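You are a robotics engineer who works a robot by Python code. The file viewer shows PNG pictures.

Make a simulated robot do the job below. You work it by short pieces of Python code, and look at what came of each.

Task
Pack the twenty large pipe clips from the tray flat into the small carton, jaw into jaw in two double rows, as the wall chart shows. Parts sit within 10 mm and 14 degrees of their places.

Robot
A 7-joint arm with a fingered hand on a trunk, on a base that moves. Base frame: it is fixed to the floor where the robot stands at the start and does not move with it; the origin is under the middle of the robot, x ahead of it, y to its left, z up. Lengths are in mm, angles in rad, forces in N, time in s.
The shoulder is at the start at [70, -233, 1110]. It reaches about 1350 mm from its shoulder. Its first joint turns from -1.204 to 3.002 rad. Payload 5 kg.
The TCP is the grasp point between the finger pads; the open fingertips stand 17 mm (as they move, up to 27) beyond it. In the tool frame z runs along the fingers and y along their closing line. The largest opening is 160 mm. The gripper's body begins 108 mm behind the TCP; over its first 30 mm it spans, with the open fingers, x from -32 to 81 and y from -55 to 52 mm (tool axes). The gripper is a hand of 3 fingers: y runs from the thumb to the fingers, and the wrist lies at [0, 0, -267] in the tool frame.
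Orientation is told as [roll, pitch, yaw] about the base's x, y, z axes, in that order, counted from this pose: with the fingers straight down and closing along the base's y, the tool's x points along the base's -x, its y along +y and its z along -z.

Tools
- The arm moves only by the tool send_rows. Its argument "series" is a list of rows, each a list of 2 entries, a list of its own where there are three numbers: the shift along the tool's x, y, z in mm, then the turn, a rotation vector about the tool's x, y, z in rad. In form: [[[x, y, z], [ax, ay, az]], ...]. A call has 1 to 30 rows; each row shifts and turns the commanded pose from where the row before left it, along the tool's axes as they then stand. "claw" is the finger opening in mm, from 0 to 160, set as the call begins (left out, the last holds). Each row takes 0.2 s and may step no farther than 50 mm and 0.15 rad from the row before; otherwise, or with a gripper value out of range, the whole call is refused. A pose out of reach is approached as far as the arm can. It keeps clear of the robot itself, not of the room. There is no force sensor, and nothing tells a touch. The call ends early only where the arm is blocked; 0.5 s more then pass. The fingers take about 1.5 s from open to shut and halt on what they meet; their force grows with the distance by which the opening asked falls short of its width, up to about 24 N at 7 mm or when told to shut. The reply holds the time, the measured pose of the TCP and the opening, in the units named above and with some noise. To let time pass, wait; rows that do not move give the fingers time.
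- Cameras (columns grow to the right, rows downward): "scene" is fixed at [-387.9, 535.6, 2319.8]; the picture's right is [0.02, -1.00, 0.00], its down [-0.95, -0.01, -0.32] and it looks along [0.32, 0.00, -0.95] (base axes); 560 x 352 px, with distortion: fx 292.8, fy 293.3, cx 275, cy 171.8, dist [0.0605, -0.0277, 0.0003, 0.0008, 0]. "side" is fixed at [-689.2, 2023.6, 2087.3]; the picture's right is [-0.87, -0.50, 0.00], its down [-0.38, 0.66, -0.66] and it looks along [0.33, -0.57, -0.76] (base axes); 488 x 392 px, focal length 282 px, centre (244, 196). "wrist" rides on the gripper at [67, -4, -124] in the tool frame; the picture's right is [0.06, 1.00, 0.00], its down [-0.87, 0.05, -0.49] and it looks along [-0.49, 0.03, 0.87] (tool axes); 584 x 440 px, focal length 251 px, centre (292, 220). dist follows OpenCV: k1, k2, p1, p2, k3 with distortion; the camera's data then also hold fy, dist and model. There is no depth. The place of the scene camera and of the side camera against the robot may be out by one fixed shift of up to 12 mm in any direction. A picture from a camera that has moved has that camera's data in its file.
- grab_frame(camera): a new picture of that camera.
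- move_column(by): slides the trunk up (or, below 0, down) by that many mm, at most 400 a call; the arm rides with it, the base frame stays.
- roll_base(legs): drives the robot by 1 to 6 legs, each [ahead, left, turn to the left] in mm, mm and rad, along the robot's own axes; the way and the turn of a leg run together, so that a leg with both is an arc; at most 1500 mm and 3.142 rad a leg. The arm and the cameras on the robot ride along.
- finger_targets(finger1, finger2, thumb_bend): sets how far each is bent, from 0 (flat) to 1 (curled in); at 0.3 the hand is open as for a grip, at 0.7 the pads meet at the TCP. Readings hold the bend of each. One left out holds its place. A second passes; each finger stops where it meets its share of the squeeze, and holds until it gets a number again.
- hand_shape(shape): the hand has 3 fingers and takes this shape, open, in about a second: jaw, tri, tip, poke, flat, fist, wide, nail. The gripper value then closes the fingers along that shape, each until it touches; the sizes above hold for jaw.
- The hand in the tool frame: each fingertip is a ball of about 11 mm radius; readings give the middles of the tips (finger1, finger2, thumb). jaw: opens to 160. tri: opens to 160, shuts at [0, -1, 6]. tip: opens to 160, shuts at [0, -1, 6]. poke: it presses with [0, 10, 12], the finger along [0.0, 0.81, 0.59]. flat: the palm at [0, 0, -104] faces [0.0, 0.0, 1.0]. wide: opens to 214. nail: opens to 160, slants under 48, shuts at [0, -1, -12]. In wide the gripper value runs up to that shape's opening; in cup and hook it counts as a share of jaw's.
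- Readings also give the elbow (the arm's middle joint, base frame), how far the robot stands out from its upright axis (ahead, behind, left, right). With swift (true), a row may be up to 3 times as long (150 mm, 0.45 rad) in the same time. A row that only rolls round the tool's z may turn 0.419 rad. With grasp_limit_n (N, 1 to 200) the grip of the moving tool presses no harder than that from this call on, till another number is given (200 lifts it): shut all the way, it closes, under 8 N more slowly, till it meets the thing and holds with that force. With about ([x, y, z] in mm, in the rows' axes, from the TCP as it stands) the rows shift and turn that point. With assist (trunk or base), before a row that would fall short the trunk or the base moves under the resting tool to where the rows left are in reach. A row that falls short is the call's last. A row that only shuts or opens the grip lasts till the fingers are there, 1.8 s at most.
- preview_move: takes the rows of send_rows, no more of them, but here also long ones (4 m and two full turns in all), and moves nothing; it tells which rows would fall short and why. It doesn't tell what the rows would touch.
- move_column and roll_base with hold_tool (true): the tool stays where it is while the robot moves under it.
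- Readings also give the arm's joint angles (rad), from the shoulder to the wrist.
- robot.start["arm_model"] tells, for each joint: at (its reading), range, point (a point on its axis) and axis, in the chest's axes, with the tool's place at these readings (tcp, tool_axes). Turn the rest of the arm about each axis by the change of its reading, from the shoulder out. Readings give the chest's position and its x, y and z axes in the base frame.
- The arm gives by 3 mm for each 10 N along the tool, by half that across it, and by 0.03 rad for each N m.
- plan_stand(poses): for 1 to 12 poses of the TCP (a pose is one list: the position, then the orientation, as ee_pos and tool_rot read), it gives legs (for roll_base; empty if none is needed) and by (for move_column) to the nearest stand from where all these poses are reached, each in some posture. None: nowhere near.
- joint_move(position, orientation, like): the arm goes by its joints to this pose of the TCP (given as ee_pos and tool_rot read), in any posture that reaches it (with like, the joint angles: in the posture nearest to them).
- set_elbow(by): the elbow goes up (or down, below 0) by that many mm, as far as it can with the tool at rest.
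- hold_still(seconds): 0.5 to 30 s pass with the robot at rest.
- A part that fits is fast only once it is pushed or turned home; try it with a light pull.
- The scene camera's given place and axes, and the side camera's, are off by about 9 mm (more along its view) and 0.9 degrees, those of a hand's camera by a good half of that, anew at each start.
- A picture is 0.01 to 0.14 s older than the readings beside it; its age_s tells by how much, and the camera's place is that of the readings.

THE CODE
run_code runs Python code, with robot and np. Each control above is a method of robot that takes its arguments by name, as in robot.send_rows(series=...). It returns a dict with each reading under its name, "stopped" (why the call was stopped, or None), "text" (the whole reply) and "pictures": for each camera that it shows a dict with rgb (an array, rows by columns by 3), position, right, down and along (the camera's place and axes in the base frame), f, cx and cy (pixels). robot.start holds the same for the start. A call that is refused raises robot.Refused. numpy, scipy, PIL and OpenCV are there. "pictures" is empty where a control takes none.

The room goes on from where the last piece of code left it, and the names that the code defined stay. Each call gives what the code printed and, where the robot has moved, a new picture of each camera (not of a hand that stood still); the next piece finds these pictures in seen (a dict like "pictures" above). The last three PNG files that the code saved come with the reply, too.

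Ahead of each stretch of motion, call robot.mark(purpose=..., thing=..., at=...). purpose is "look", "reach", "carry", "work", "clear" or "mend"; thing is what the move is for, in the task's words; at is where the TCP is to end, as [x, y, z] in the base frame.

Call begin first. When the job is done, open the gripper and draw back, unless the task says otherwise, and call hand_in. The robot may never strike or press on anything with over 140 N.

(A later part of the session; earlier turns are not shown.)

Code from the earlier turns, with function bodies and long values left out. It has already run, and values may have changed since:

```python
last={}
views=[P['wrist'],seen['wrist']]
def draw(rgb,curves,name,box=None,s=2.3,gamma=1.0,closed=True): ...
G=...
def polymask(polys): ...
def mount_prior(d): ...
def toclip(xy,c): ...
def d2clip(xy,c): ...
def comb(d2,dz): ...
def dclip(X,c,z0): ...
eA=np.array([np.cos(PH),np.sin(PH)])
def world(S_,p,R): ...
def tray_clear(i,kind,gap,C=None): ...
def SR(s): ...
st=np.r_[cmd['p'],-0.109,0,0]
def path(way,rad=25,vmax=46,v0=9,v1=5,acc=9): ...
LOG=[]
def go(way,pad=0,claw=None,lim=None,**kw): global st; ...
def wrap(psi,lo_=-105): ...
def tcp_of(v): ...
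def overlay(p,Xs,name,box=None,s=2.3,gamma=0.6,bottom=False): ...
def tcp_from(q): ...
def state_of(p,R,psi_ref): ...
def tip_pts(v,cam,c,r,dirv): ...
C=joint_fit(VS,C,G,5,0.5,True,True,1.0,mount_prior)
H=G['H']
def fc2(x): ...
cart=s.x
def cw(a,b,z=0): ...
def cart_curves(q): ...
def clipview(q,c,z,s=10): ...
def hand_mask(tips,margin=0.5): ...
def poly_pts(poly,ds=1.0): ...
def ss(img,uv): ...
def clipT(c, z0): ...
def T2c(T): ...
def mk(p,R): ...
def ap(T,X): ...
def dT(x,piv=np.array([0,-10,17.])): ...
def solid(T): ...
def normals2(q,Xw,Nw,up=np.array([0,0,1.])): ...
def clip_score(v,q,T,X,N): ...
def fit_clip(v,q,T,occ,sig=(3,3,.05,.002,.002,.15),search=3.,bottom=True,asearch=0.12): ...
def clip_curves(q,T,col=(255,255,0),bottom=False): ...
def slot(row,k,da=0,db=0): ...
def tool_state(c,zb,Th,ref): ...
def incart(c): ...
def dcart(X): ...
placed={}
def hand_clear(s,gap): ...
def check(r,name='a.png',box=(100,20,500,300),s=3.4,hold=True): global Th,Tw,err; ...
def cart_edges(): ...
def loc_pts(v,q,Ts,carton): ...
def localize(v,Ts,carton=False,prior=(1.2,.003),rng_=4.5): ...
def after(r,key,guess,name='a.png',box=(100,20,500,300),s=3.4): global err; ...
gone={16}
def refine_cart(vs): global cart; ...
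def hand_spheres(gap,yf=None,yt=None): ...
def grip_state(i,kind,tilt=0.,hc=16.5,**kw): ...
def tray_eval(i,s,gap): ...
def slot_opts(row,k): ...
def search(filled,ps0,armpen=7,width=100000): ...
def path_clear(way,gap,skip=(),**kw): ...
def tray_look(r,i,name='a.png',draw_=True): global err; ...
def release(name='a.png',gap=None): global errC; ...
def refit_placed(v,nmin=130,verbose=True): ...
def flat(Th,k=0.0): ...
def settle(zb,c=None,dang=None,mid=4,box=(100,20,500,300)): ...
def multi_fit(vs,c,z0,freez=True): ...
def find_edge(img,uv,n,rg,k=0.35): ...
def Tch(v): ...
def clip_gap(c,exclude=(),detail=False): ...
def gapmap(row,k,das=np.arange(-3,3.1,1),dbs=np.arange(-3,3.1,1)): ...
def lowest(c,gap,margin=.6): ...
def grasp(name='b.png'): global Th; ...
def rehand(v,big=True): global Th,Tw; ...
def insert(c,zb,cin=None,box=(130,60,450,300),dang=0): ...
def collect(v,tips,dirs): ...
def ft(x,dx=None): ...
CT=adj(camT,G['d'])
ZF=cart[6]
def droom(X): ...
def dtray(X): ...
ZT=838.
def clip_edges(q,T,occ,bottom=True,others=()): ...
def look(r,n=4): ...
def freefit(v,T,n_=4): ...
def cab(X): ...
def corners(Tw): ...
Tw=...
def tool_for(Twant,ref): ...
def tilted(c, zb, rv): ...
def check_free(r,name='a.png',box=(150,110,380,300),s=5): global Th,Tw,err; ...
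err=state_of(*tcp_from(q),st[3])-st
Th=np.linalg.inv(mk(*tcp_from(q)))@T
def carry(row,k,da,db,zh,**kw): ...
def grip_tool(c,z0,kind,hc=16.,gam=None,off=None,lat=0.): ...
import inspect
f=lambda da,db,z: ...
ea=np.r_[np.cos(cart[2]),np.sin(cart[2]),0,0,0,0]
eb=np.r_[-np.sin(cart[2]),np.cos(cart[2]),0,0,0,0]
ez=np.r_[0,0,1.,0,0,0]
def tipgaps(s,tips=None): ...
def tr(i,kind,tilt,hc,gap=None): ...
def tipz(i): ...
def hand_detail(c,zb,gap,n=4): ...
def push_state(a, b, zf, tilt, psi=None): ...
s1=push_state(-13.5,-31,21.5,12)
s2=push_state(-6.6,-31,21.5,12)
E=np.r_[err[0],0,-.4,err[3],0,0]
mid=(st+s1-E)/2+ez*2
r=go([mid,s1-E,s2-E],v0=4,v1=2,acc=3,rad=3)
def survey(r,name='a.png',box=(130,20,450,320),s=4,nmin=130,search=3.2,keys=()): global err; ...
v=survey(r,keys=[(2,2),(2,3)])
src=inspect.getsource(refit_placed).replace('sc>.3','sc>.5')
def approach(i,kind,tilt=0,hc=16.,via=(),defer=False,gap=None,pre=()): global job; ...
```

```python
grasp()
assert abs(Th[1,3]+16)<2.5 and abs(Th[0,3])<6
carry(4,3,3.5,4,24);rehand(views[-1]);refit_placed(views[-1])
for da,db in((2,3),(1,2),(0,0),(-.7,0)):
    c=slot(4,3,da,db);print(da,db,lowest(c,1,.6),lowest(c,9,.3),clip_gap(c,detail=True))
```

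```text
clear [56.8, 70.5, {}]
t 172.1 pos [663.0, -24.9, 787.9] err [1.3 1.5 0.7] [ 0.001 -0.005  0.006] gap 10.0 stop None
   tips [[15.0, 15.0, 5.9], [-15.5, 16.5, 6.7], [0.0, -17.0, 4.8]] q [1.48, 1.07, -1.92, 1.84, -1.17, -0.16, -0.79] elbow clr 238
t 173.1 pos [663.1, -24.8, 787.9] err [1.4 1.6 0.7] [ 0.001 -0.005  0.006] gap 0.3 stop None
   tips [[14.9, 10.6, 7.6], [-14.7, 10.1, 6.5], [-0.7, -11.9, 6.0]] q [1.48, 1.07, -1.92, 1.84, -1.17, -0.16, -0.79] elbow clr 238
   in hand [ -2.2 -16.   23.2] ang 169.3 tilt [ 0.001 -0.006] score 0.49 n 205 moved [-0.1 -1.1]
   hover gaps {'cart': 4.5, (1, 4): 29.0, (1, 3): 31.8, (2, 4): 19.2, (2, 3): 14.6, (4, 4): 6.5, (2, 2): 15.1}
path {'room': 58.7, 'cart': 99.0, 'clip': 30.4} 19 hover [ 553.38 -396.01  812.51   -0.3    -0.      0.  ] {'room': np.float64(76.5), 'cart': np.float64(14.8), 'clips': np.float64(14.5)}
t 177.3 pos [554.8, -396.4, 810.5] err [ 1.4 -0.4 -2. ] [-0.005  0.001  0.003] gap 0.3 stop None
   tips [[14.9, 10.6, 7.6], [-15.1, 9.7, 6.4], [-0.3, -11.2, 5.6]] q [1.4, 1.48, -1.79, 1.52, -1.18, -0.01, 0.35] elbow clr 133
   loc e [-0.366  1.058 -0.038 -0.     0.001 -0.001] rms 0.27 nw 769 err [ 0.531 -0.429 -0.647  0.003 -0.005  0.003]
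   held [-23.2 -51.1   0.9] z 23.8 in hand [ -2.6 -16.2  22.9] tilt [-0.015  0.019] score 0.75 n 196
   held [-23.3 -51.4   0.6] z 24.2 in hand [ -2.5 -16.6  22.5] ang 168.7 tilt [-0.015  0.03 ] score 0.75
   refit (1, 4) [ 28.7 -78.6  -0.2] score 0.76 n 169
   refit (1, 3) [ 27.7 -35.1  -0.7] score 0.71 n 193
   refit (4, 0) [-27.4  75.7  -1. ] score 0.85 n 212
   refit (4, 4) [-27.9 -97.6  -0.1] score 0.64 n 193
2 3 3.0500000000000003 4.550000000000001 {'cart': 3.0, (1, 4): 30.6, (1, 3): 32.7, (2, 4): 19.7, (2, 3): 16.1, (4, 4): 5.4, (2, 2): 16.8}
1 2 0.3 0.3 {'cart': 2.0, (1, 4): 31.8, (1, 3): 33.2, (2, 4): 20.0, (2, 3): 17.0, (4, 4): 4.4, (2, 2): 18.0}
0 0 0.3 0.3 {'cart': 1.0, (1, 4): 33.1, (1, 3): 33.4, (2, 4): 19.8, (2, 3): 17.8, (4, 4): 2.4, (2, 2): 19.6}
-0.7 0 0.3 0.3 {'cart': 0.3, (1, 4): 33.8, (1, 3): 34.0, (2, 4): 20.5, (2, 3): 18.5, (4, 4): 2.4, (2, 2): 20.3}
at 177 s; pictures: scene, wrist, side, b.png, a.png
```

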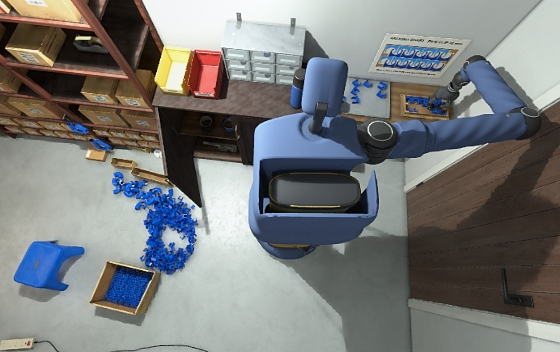

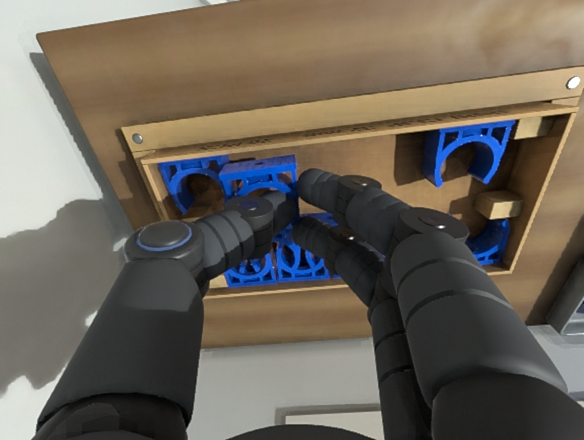

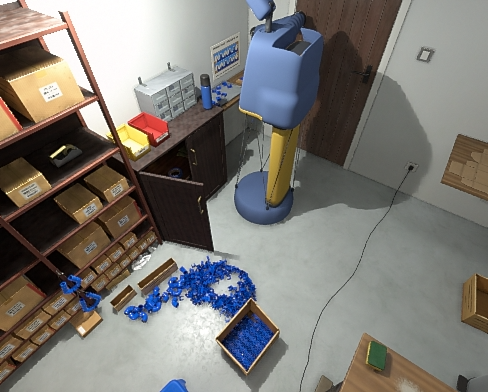

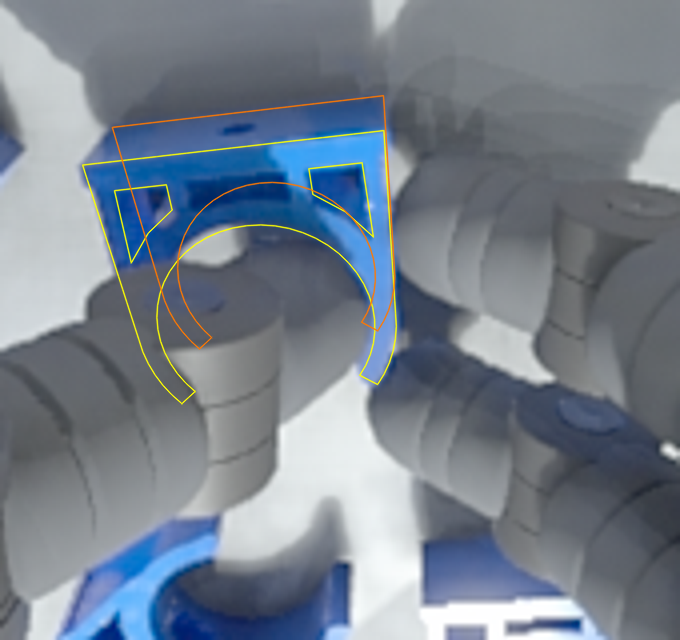

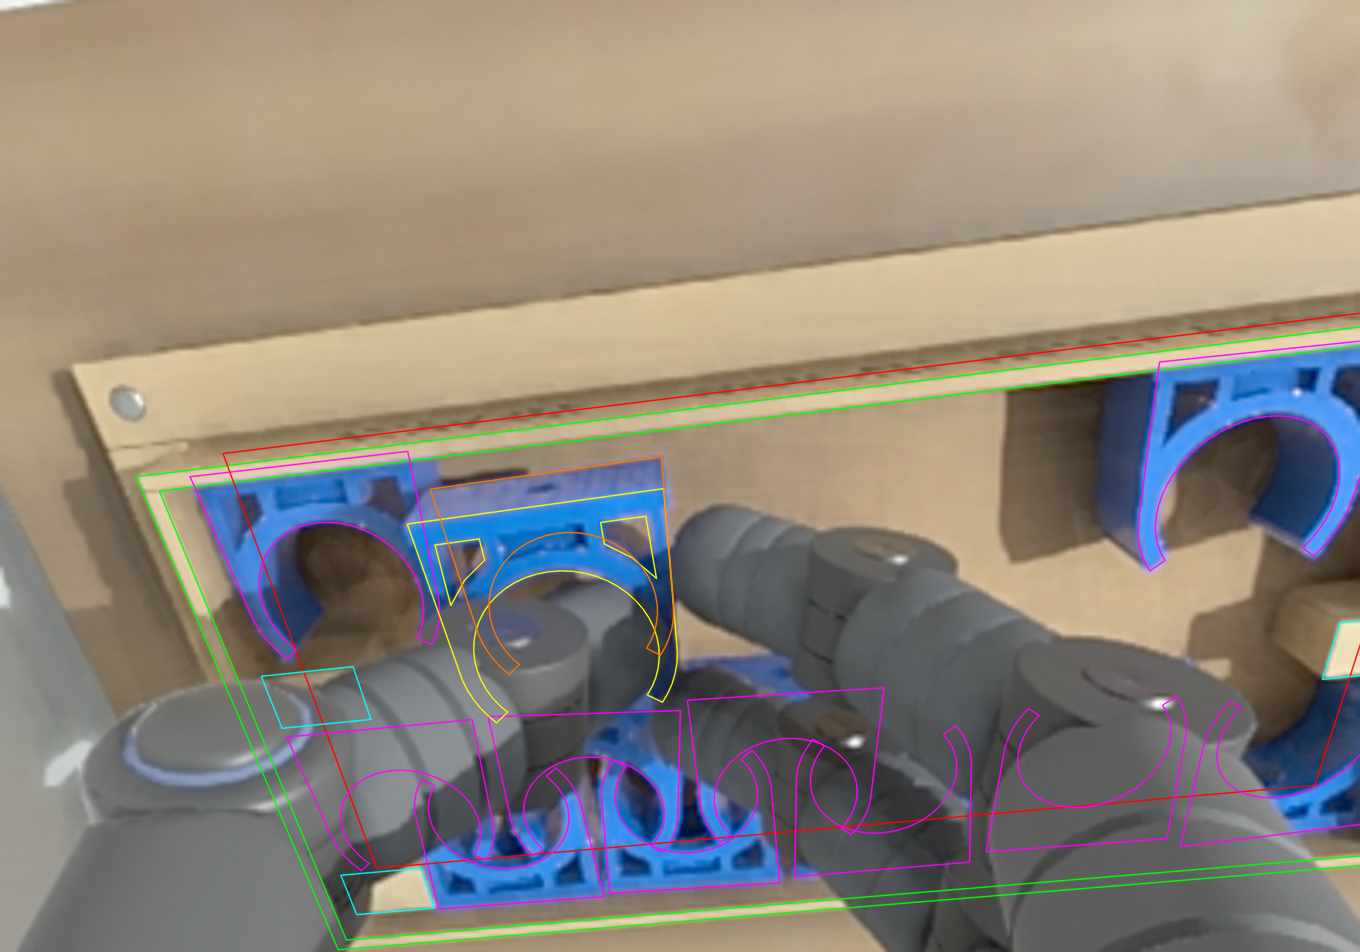

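```python
def lower(pts,box=(130,60,450,300),**kw):
    key=job['key'];T0=flat(Th,.3);E=err*[1,1,1,1,0,0]
    way=[tool_state(slot(*key,p[0],p[1])+[0,0,np.radians(p[3]) if len(p)>3 else 0],ZF+p[2],T0,job['ref'])-E for p in pts]
    job['c']=slot(*key,*pts[-1][:2])
    r=go(way,**{**dict(v0=3,v1=2.5,acc=3,rad=3),**kw});v=check(r,box=box,s=4);print('   gaps',clip_gap(T2c(Tw),detail=True));return v
v=lower([(2.2,2,19),(0.2,0.5,7),(-.8,-.3,0.8)])
```

```text
t 178.6 pos [549.7, -399.6, 787.4] err [ 1.7 -0.6 -1.8] [-0.003  0.     0.005] gap 0.3 stop None
   tips [[14.9, 10.6, 7.6], [-15.1, 9.7, 6.4], [-0.3, -11.2, 5.6]] q [1.37, 1.48, -1.8, 1.51, -1.12, 0.0, 0.34] elbow clr 135
   loc e [-0.103 -0.013  0.244  0.    -0.     0.   ] rms 0.30 nw 795 err [ 0.578  0.177 -0.484  0.005 -0.002  0.001]
   held [-26.8 -53.9  -0.4] z 1.4 in hand [ -4.  -16.1  22. ] tilt [-0.016  0.024] score 0.54 n 188
   gaps {'cart': 1.3, (1, 4): 32.7, (1, 3): 32.8, (2, 4): 19.5, (2, 3): 17.4, (4, 4): 2.6, (2, 2): 19.1}
at 179 s; pictures: scene, wrist, side, a.png
```

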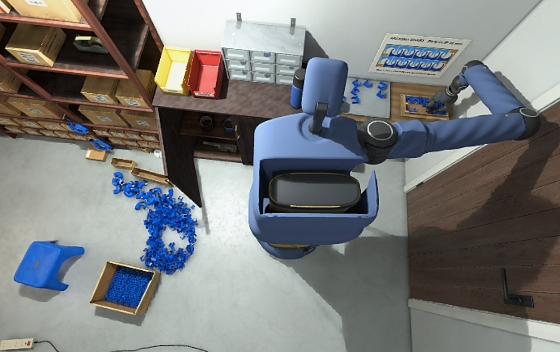

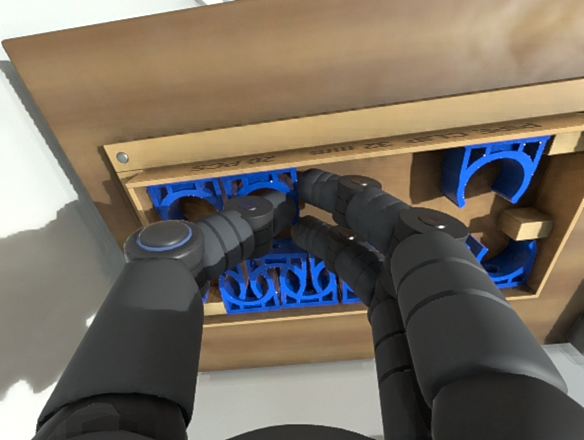

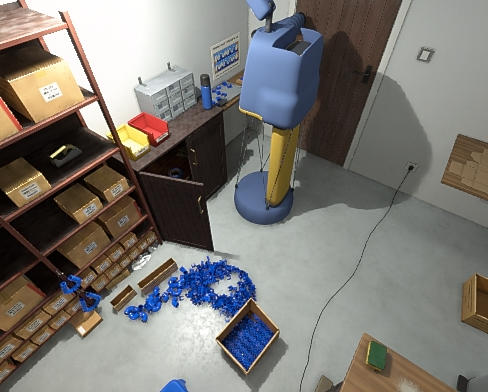

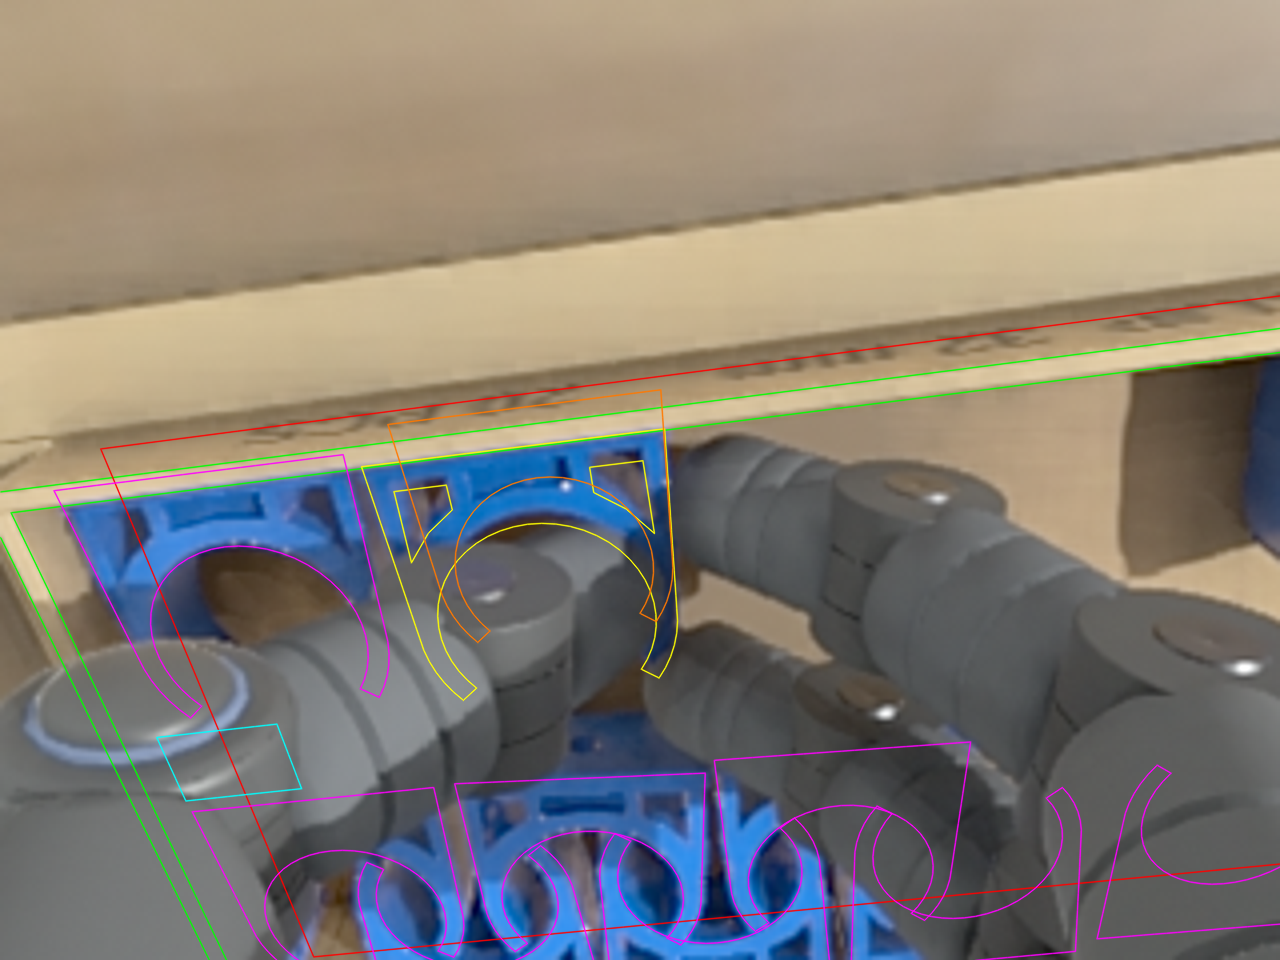

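```python
v=release(gap=9)
```

```text
t 179.8 pos [549.6, -399.7, 787.7] err [ 1.6 -0.7 -1.5] [-0.001 -0.002  0.006] gap 9.0 stop None
   tips [[14.7, 16.3, 6.6], [-15.4, 15.1, 6.1], [0.0, -17.2, 5.5]] q [1.37, 1.48, -1.8, 1.51, -1.12, 0.0, 0.34] elbow clr 135
   free fit: z 1.2 tilt [-0.012  0.002] score 0.83
   placed (4, 3) [-28.1 -53.4  -0.5] score 0.83 n 155
at 180 s; pictures: scene, wrist, side, a.png
```

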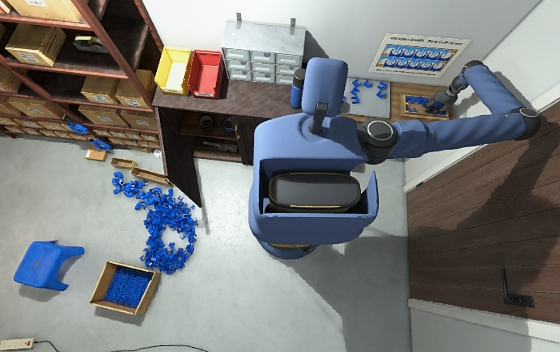

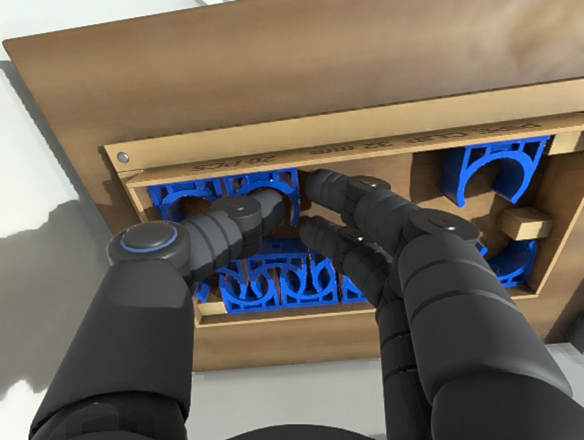

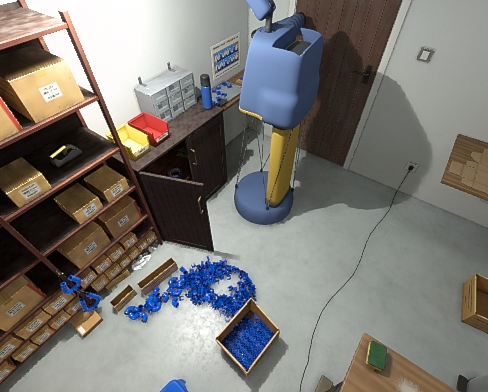

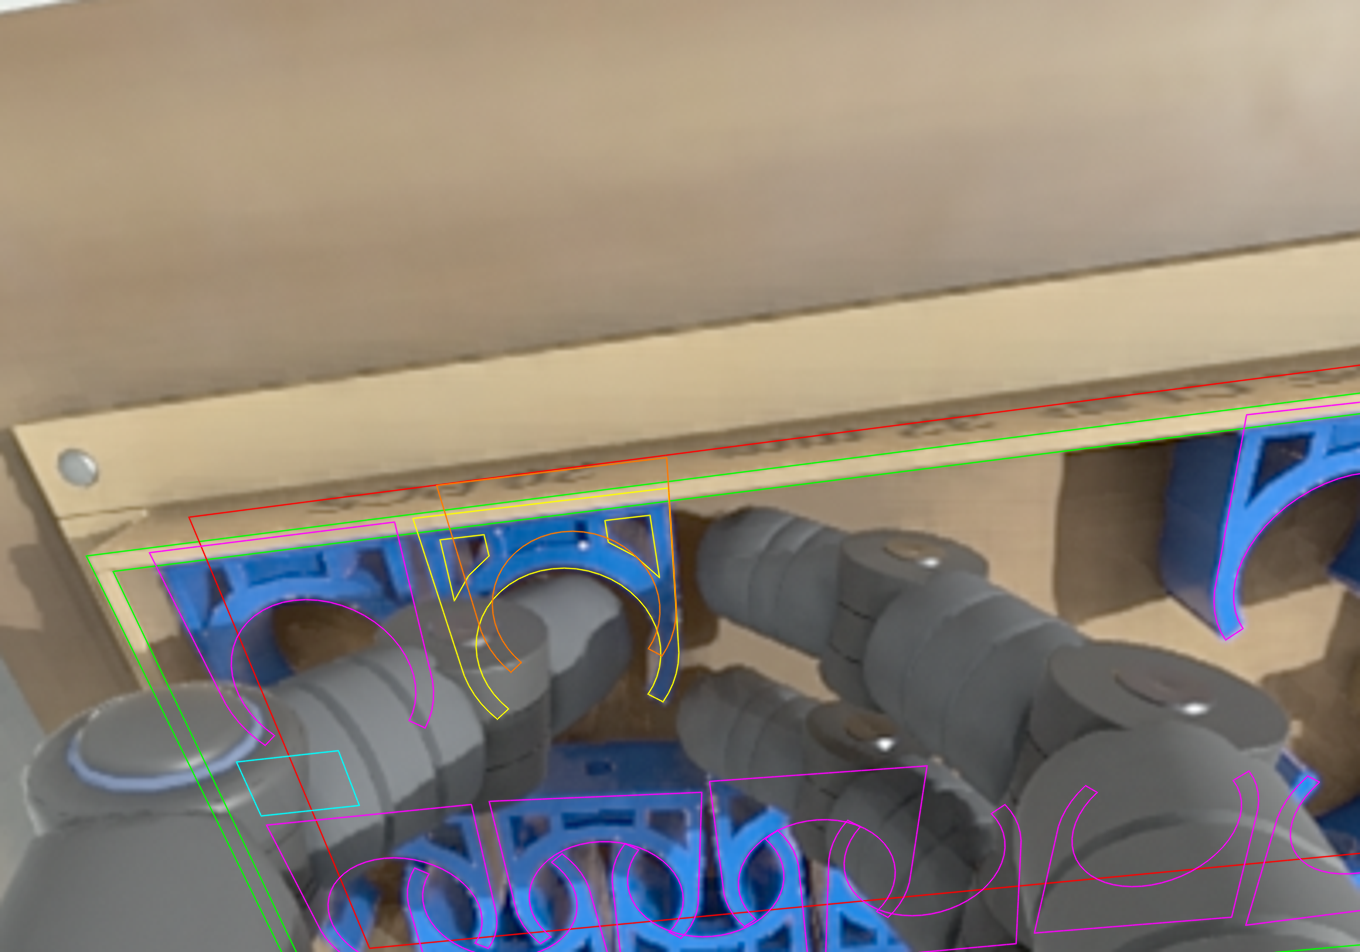

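```python
job=dict(i=3,kind=0,tilt=12,hc=17.);print(tipz(3))
approach(3,0,12,17.,defer=True)
```

```text
[12.8 16.4 20.5]
path {'room': 10.3, 'cart': 6.2, 'clip': 17.8} 15 goal [733.02 -32.87 787.34   0.85  -0.02  -0.21]
t 183.3 pos [728.6, -30.7, 809.6] err [-0.4  1.7 -1.3] [ 0.005 -0.     0.001] gap 8.9 stop None
   tips [[14.7, 16.3, 6.6], [-15.4, 15.1, 6.1], [0.0, -17.2, 5.5]] q [1.47, 1.09, -1.87, 1.84, -1.06, -0.3, -0.15] elbow clr 230
   loc e [ 0.338 -0.9    0.096 -0.001  0.     0.   ] rms 0.40 nw 201 err [ 0.15   0.31  -0.272  0.     0.002 -0.003] | clip 3 moved [ 0.4 -0.2] 0.6 score 0.47 n 232
at 183 s; pictures: scene, wrist, side, a.png
```

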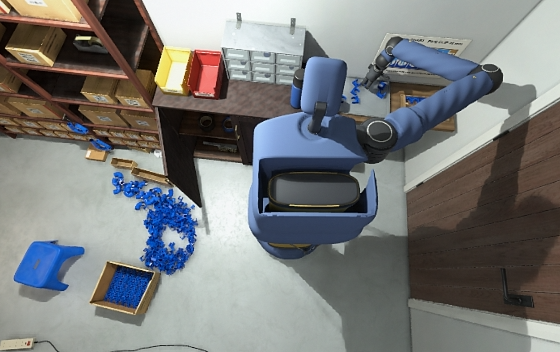

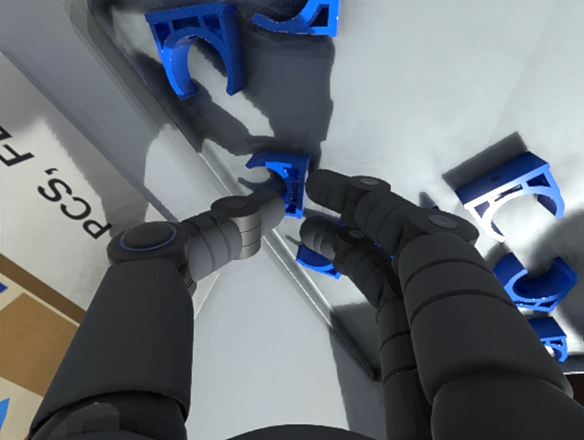

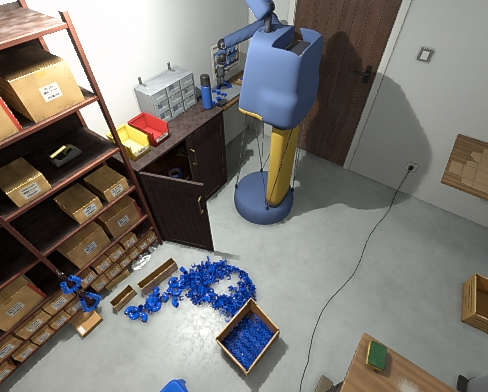

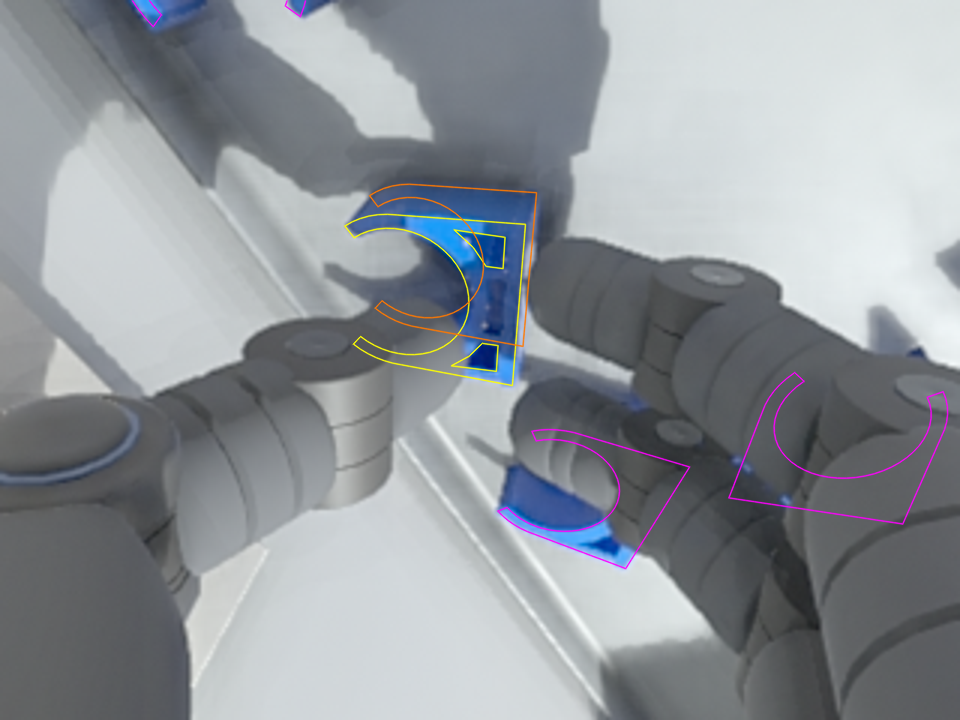

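```python
grasp()
```

```text
clear [5.7, 10.1, {}]
t 184.3 pos [733.7, -32.9, 785.8] err [ 0.6  0.7 -1.8] [ 0.007  0.    -0.002] gap 18.5 stop None
   tips [[14.4, 19.6, 6.6], [-14.6, 20.4, 5.8], [0.0, -21.4, 4.2]] q [1.44, 1.07, -1.87, 1.8, -1.02, -0.31, -0.18] elbow clr 237
t 185.5 pos [734.0, -32.8, 785.6] err [ 0.9  0.8 -2. ] [ 0.006 -0.002 -0.   ] gap 8.9 stop None
   tips [[15.5, 15.0, 6.1], [-14.8, 15.0, 5.6], [-0.7, -15.1, 3.9]] q [1.44, 1.07, -1.87, 1.8, -1.02, -0.31, -0.18] elbow clr 237
   in hand [  2.2 -18.8  26. ] ang -88.4 tilt [-0.122 -0.169] score 0.61 n 201 moved [ 0.9 -1. ]
at 186 s; pictures: scene, wrist, side, b.png
```

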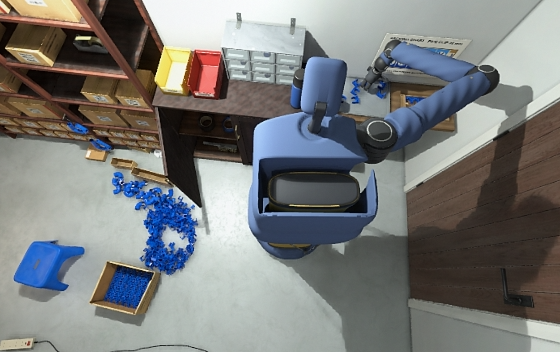

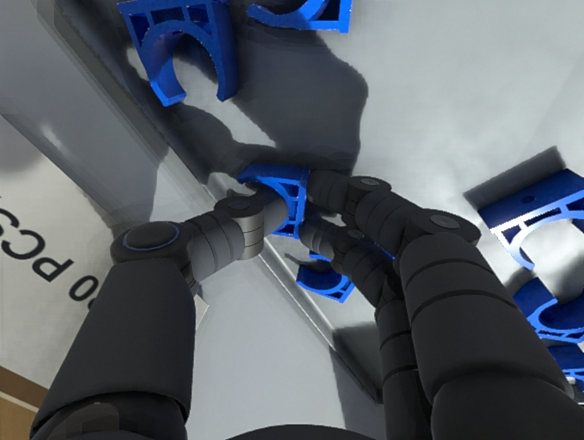

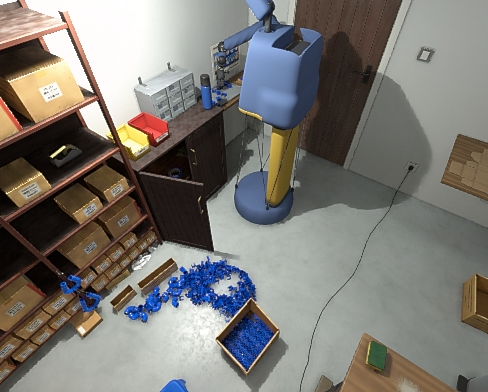

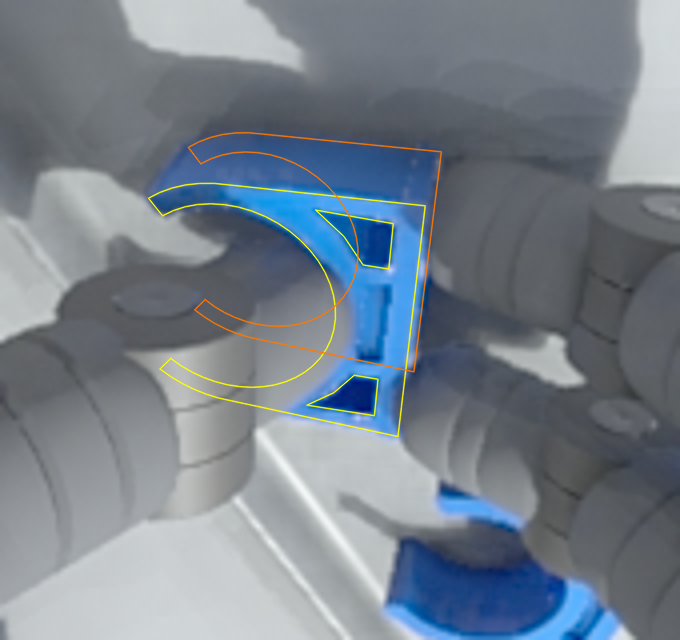

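```python
gapmap(2,1,np.arange(-10,2.1,2),np.arange(-4,4.1,1))
carry(2,1,-7,0,25);v=check_free(LOG[-1][1]);rehand(v);refit_placed(v)
for da,db in((-7,0),(-2,0)):
    c=slot(2,1,da,db);print(da,db,lowest(c,8,.3),lowest(c,19,.3))
```

```text
db [-4. -3. -2. -1.  0.  1.  2.  3.  4.]
da -10.0  [-1.2 -0.3  0.8  1.8  2.8  3.8  3.9  2.9  2. ]
da -8.0  [-1.4 -0.4  0.8  1.8  2.8  3.8  3.6  2.6  1.6]
da -6.0  [-1.4 -0.4  0.8  1.8  2.8  3.8  2.9  2.   1.1]
da -4.0  [-1.7 -0.7  0.5  1.3  1.9  2.3  2.1  1.2  0.3]
da -2.0  [-2.3 -1.6 -1.  -0.5  0.1  0.7  0.8 -0.1 -0.8]
da  0.0  [-3.7 -3.2 -2.7 -2.2 -1.7 -1.3 -0.9 -1.2 -2.1]
da  2.0  [-5.4 -5.  -4.4 -3.9 -3.5 -3.1 -2.8 -2.6 -3.3]
   hover gaps {'cart': 22.0, (1, 3): 28.9, (1, 2): 5.1, (1, 0): 27.0, (4, 0): 12.8, (1, 1): 3.9, (2, 2): 2.8}
path {'room': 10.0, 'cart': 99.0, 'clip': 8.8} 14 hover [ 582.02 -333.52  812.92    1.47    0.11   -0.18] {'room': np.float64(109.5), 'cart': np.float64(21.2), 'clips': np.float64(15.7)}
t 188.8 pos [583.1, -333.0, 811.3] err [ 1.1  0.5 -1.6] [ 0.004 -0.005  0.006] gap 8.8 stop None
   tips [[15.5, 15.0, 6.1], [-14.8, 15.0, 5.6], [-0.7, -15.1, 3.9]] q [1.44, 1.54, -1.86, 1.66, -0.96, 0.04, -1.37] elbow clr 130
   loc e [0.233 1.549 1.321 0.001 0.002 0.   ] rms 0.31 nw 559 err [ 0.087  0.609 -0.777  0.005  0.003 -0.006]
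   held [21.2 31.8 -0.2] z 25.2 in hand [  3.1 -18.5  25.1] tilt [-0.141 -0.173] score 0.58 n 197
   err [ 0.084  0.607 -0.776  0.005  0.003 -0.006] rms 0.31 in hand [  4.2 -19.3  22.5] [-0.148 -0.137] score 0.59 held [21.5 30.4 -1. ]
[[-6.1 33.  33.5 -5.4 -6.8 32.3 32.8 -6.1]
 [10.4 14.9 45.5 51.4 10.7 15.3 45.9 51.8]
 [27.1 28.5 27.8 26.2 44.5 45.9 45.3 43.7]]
   held [21.3 30.5 -0.8] z 27.6 in hand [  4.2 -19.1  22.6] ang -87.7 tilt [-0.141 -0.151] score 0.60
   refit (1, 3) [ 27.8 -34.9  -1.2] score 0.74 n 257
   refit (1, 2) [28.3  9.6  0.1] score 0.67 n 257
   refit (2, 3) [ 30.7 -55.6  -4.7] score 0.78 n 144
   refit (2, 2) [ 30.9 -12.2  -3.1] score 0.78 n 257
   refit (4, 3) [-28.2 -53.5  -0.4] score 0.84 n 159
-7 0 12.550000000000004 12.050000000000002
-2 0 12.800000000000004 12.050000000000002
at 189 s; pictures: scene, wrist, side, a.png
```

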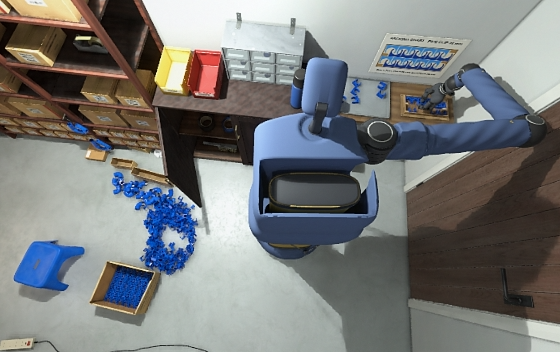

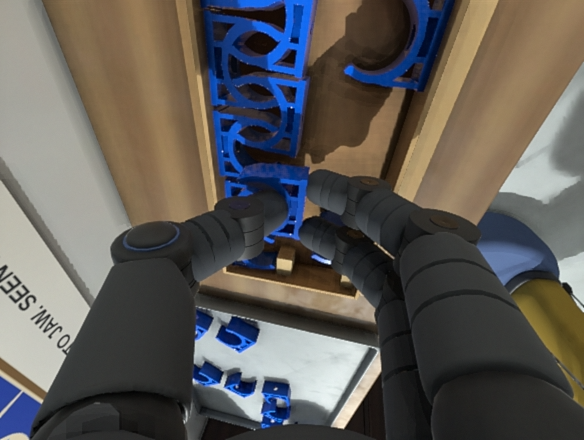

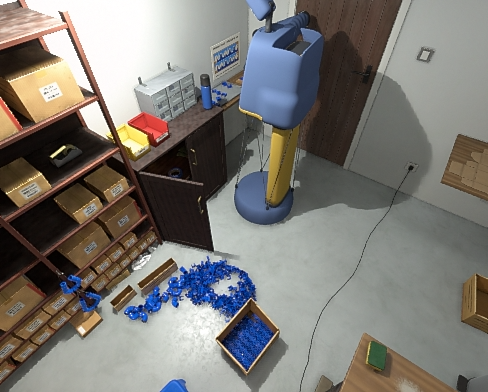

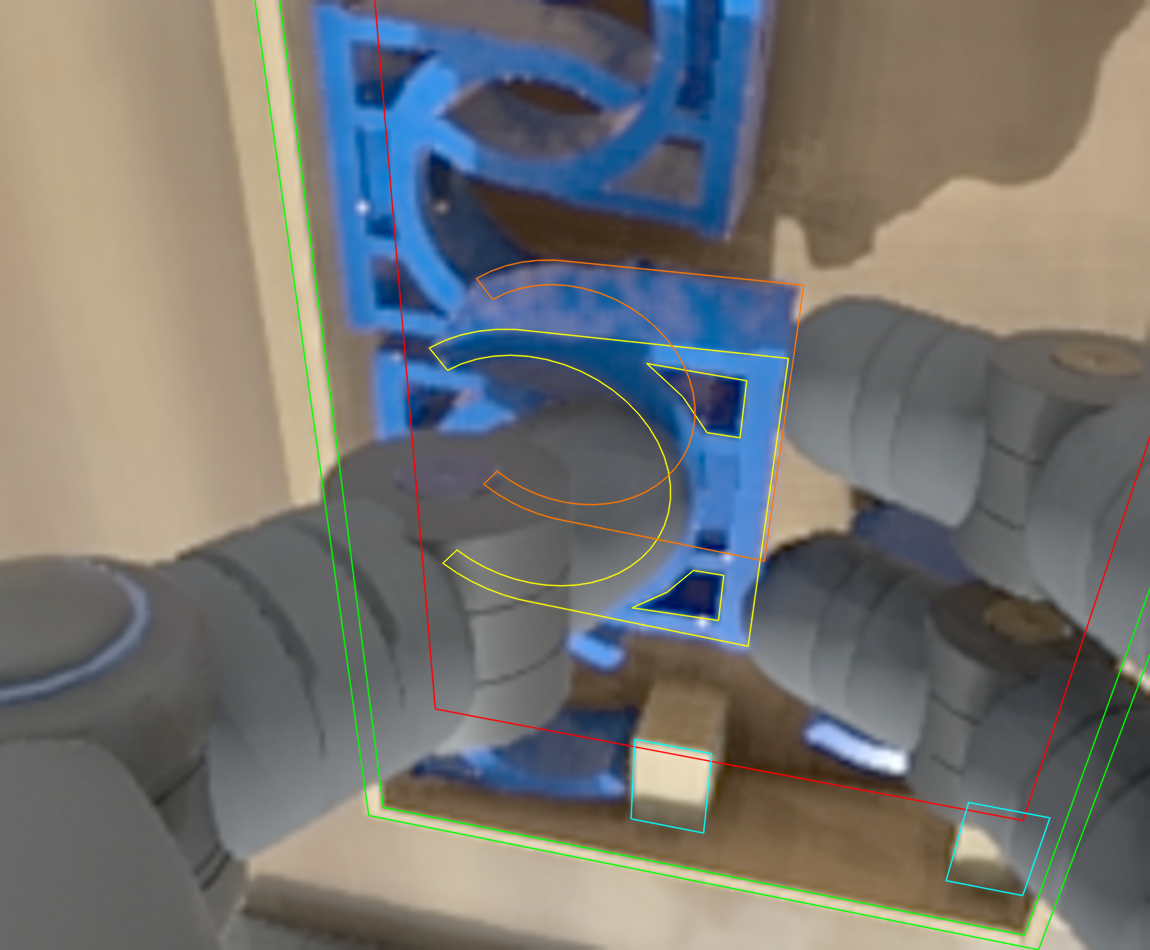

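```python
def fit_held(v,big=False):
    global Th,Tw
    T0=flat(Th,.5);top=ap(T0,np.array([[0,-10,H]]))[0]
    # slide along the camera ray until the gripped top edge has the depth it had at the grasp
    ray=top-CT['position'];T0=T0.copy();T0[:3,3]+=ray*(job['ztop']-top[2])/ray[2]
    Th,sc,n=fit_clip(v,CT,T0,v['occ'],(1.5,1.5,.06,.012,.012,.06) if big else (1,1,.06,.012,.012,.03),1.8 if big else 1.2,True,.08 if big else .04)
    Tw=mk(*tcp_from(v['q']))@Th
    print('   held',incart(T2c(Tw)),'z %.1f'%(Tw[2,3]-ZF),'in hand',Th[:3,3].round(1),'top x %.1f'%ap(Th,np.array([[0,-10,H]]))[0][0],'ang %.1f'%np.degrees(np.arctan2(Th[1,1],Th[0,1])),'tilt',Th[:2,2].round(3),'score %.2f n %d'%(sc,n))
def check(r,name='a.png',box=(100,20,500,300),s=3.4,hold=True,big=False):
    global err
    v=look(r);q=localize(v,[clipT(c,ZF) for c in placed.values()],True,(1.5,.003));err=state_of(*tcp_from(q),st[3])-st
    cur=cart_curves(q)
    for c in placed.values(): cur+=clip_curves(q,clipT(c,ZF),(255,0,255))[:1]
    print('   loc e',v['e'].round(3),'rms %.2f nw %.0f'%(v['rms'],v['nw']),'err',err.round(3))
    if hold: fit_held(v,big);cur+=clip_curves(CT,Th,bottom=True)
    draw(v['rgb'],cur,name,box,s,0.6);return v
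_grasp=grasp
def grasp(name='b.png'):
    _grasp(name);job['ztop']=ap(Th,np.array([[0,-10,H]]))[0][2]-.2
def rehand(v,big=True): fit_held(v,big)
job['ztop']=26.0-17.4*.978-10*.169-.2
print(job['ztop'],ap(Th,np.array([[0,-10,H]]))[0],Th.round(3))
v=check(LOG[-1][1],box=(150,110,380,300),s=5,big=True)
gapmap(2,1,np.arange(-10,2.1,2),np.arange(-4,4.1,1))
for da,db in((-7,1),(-2,1)):
    c=slot(2,1,da,db);print(da,db,lowest(c,8,.3),lowest(c,19,.3))
```

```text
7.0928 [  1.30926749 -11.81548286   3.99568426] [[  0.989   0.039  -0.141   4.166]
 [  0.017  -0.988  -0.151 -19.063]
 [ -0.145   0.147  -0.978  22.558]
 [  0.      0.      0.      1.   ]]
   loc e [ 0.198  1.588  1.324  0.001  0.001 -0.   ] rms 0.30 nw 579 err [ 0.107  0.625 -0.778  0.004  0.003 -0.006]
   held [21.4 32.2 -0.4] z 24.7 in hand [  2.9 -18.7  25.6] top x 0.1 ang -88.1 tilt [-0.14  -0.164] score 0.57 n 198
      db [-4. -3. -2. -1.  0.  1.  2.  3.  4.]
da -10.0  [-1.5 -0.5  0.6  1.6  2.6  3.5  3.9  2.9  1.9]
da -8.0  [-1.7 -0.7  0.5  1.5  2.5  3.5  3.6  2.7  1.7]
da -6.0  [-1.7 -0.7  0.5  1.5  2.5  3.5  3.   2.1  1.2]
da -4.0  [-1.9 -1.   0.3  1.3  1.9  2.3  2.3  1.4  0.5]
da -2.0  [-2.3 -1.6 -1.  -0.5  0.1  0.7  1.1  0.4 -0.6]
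da  0.0  [-3.7 -3.2 -2.7 -2.2 -1.7 -1.3 -0.9 -1.  -1.9]
da  2.0  [-5.4 -5.  -4.4 -3.9 -3.5 -3.1 -2.8 -2.5 -2.9]
-7 1 9.550000000000002 9.050000000000002
-2 1 9.800000000000002 9.050000000000002
at 189 s; pictures: a.png
```

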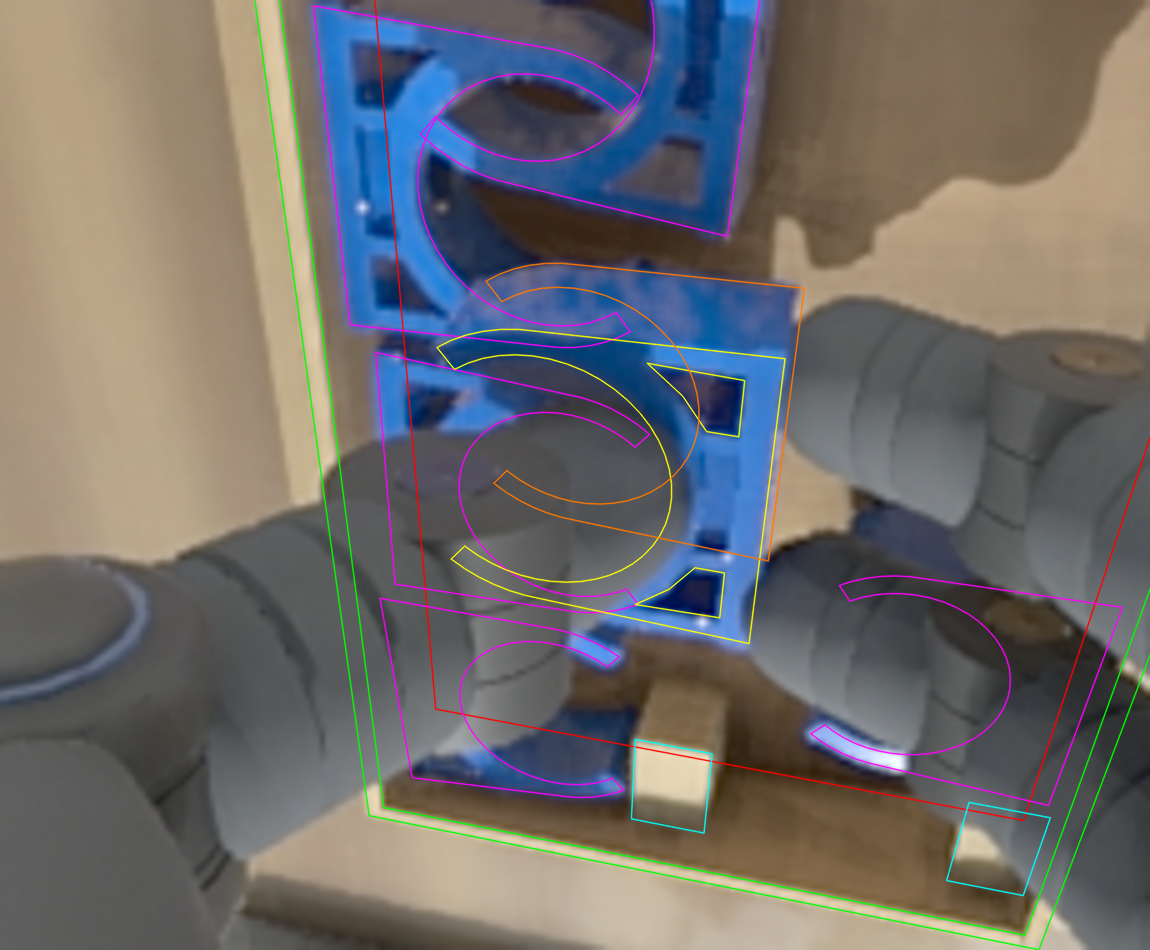

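```python
v=lower([(-7,2.2,19),(-6.5,2.0,11),(-2.2,1.5,9.9)],box=(140,90,400,310))
```

```text
t 190.0 pos [588.3, -332.6, 798.1] err [ 0.7  0.2 -0.2] [ 0.001 -0.007 -0.001] gap 8.8 stop None
   tips [[15.5, 15.0, 6.1], [-14.8, 15.0, 5.6], [0.3, -14.7, 5.5]] q [1.42, 1.52, -1.87, 1.63, -0.93, 0.05, -1.37] elbow clr 131
   loc e [-0.459  2.803  0.342  0.001  0.001  0.001] rms 0.32 nw 548 err [ 0.373  0.547 -0.146 -0.001 -0.001 -0.005]
   held [27.3 33.7 -0.6] z 10.5 in hand [  2.6 -18.8  25.9] top x 0.0 ang -87.8 tilt [-0.127 -0.169] score 0.56 n 199
   gaps {'cart': 16.4, (1, 3): 30.0, (1, 2): 1.3, (1, 0): 25.3, (4, 0): 17.1, (1, 1): 0.4, (2, 2): 3.9}
at 190 s; pictures: scene, wrist, side, a.png
```

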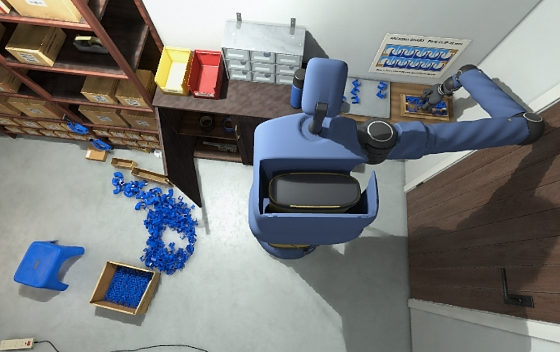

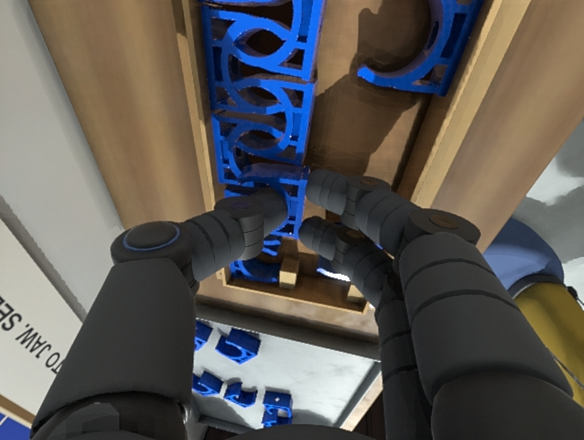

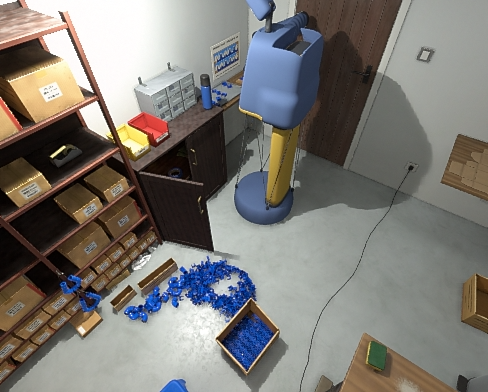

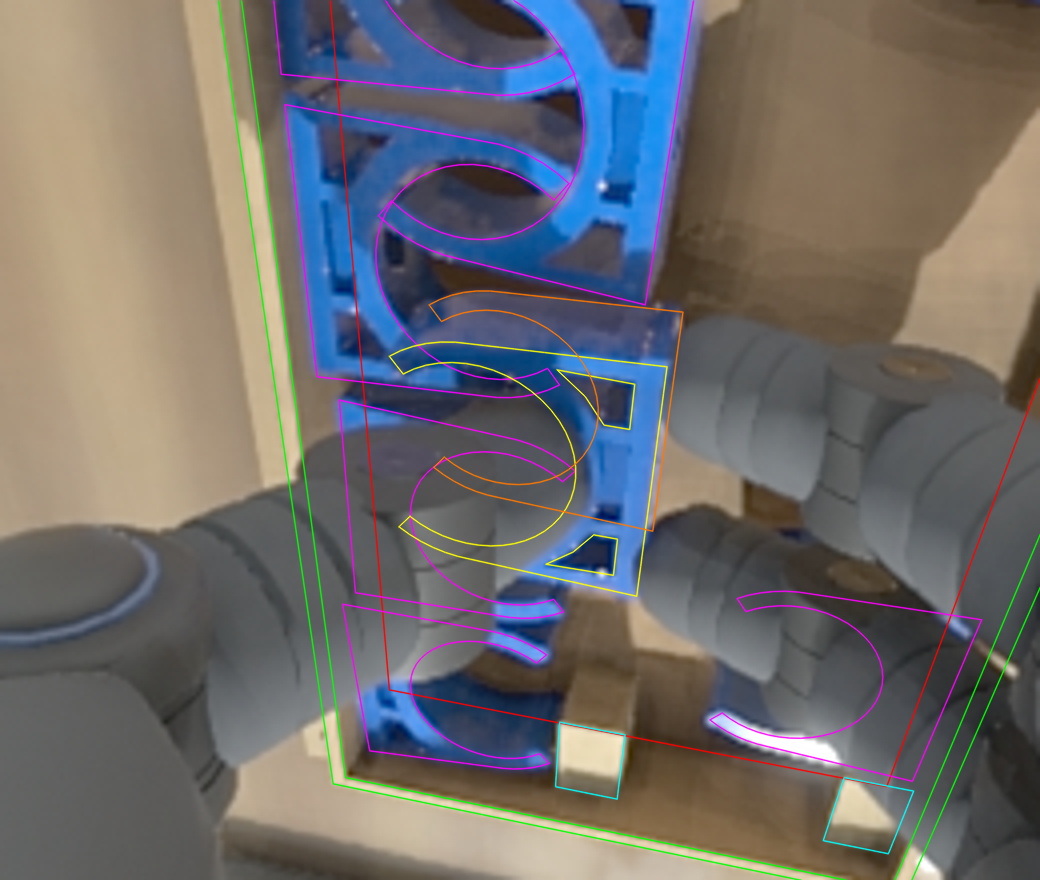

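```python
v=release(gap=19);refit_placed(v,130)
s1=push_state(-13,33,21.5,12);s2=push_state(-7.2,32.4,21.5,12)
print(st.round(2),err.round(2),tipgaps(st+err*[1,1,1,1,0,0]))
for s in (s1,s2):
    X=world(np.c_[np.array(last['fingertips']),[11]*3],s[:3],SR(s));print(s.round(2),cab(X)[:,:2].round(1).tolist(),(X[:,2]-ZF).round(1),hand_clear(s,20),tipgaps(s))
```

```text
t 191.1 pos [588.4, -332.4, 798.1] err [ 0.8  0.4 -0.2] [ 0.001 -0.007 -0.001] gap 18.2 stop None
   tips [[15.2, 19.6, 5.3], [-15.2, 19.1, 5.8], [-0.2, -21.0, 4.6]] q [1.42, 1.52, -1.87, 1.64, -0.93, 0.04, -1.37] elbow clr 131
   free fit: z 2.1 tilt [-0.009  0.016] score 0.71
   placed (2, 1) [26.1 34.1 -0.5] score 0.70 n 260
   refit (1, 3) [ 27.8 -34.3  -1.9] score 0.72 n 257
   refit (1, 2) [28.5  8.7  0.1] score 0.74 n 257
   refit (2, 3) [ 30.6 -56.   -5.5] score 0.77 n 140
   refit (1, 0) [26.9 98.2  2.2] score 0.66 n 154
   refit (2, 2) [ 30.7 -12.3  -3.8] score 0.76 n 257
   refit (4, 3) [-28.2 -53.5  -0.3] score 0.81 n 148
   refit (2, 1) [26.1 34.2 -0.6] score 0.82 n 212
[ 587.62 -332.85  798.3     1.48    0.11   -0.18] [ 0.44  0.78 -0.15 -0.   -0.   -0.01] [{'cart': 31.0, '(2, 1)': 2.3}, {'cart': 30.7, '(4, 0)': 2.8, '(2, 1)': 4.4}, {'cart': 19.6, '(1, 2)': 4.6, '(1, 1)': 3.5}]
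[ 588.46 -332.24  796.25    1.46   -0.02   -0.21] [[-13.3, 17.8], [-12.7, 48.2], [26.3, 33.2]] [21.7 21.3 30.8] {'room': np.float64(107.2), 'cart': np.float64(9.1), 'clips': np.float64(0.7)} [{'cart': 31.4, '(2, 1)': 1.7}, {'cart': 32.0, '(4, 0)': 1.6, '(2, 1)': 1.3}, {'cart': 18.9, '(1, 2)': 3.3, '(1, 1)': 2.6}]
[ 594.16 -333.46  796.25    1.46   -0.02   -0.21] [[-7.5, 17.2], [-6.9, 47.6], [32.1, 32.6]] [21.7 21.3 30.8] {'room': np.float64(101.4), 'cart': np.float64(10.9), 'clips': np.float64(-2.6)} [{'cart': 37.2, '(2, 2)': 3.9, '(2, 1)': -3.5}, {'cart': 37.8, '(4, 0)': 5.0, '(2, 1)': -4.0}, {'cart': 13.3, '(1, 2)': 3.0, '(1, 1)': 2.6}]
at 191 s; pictures: scene, wrist, side, a.png
```

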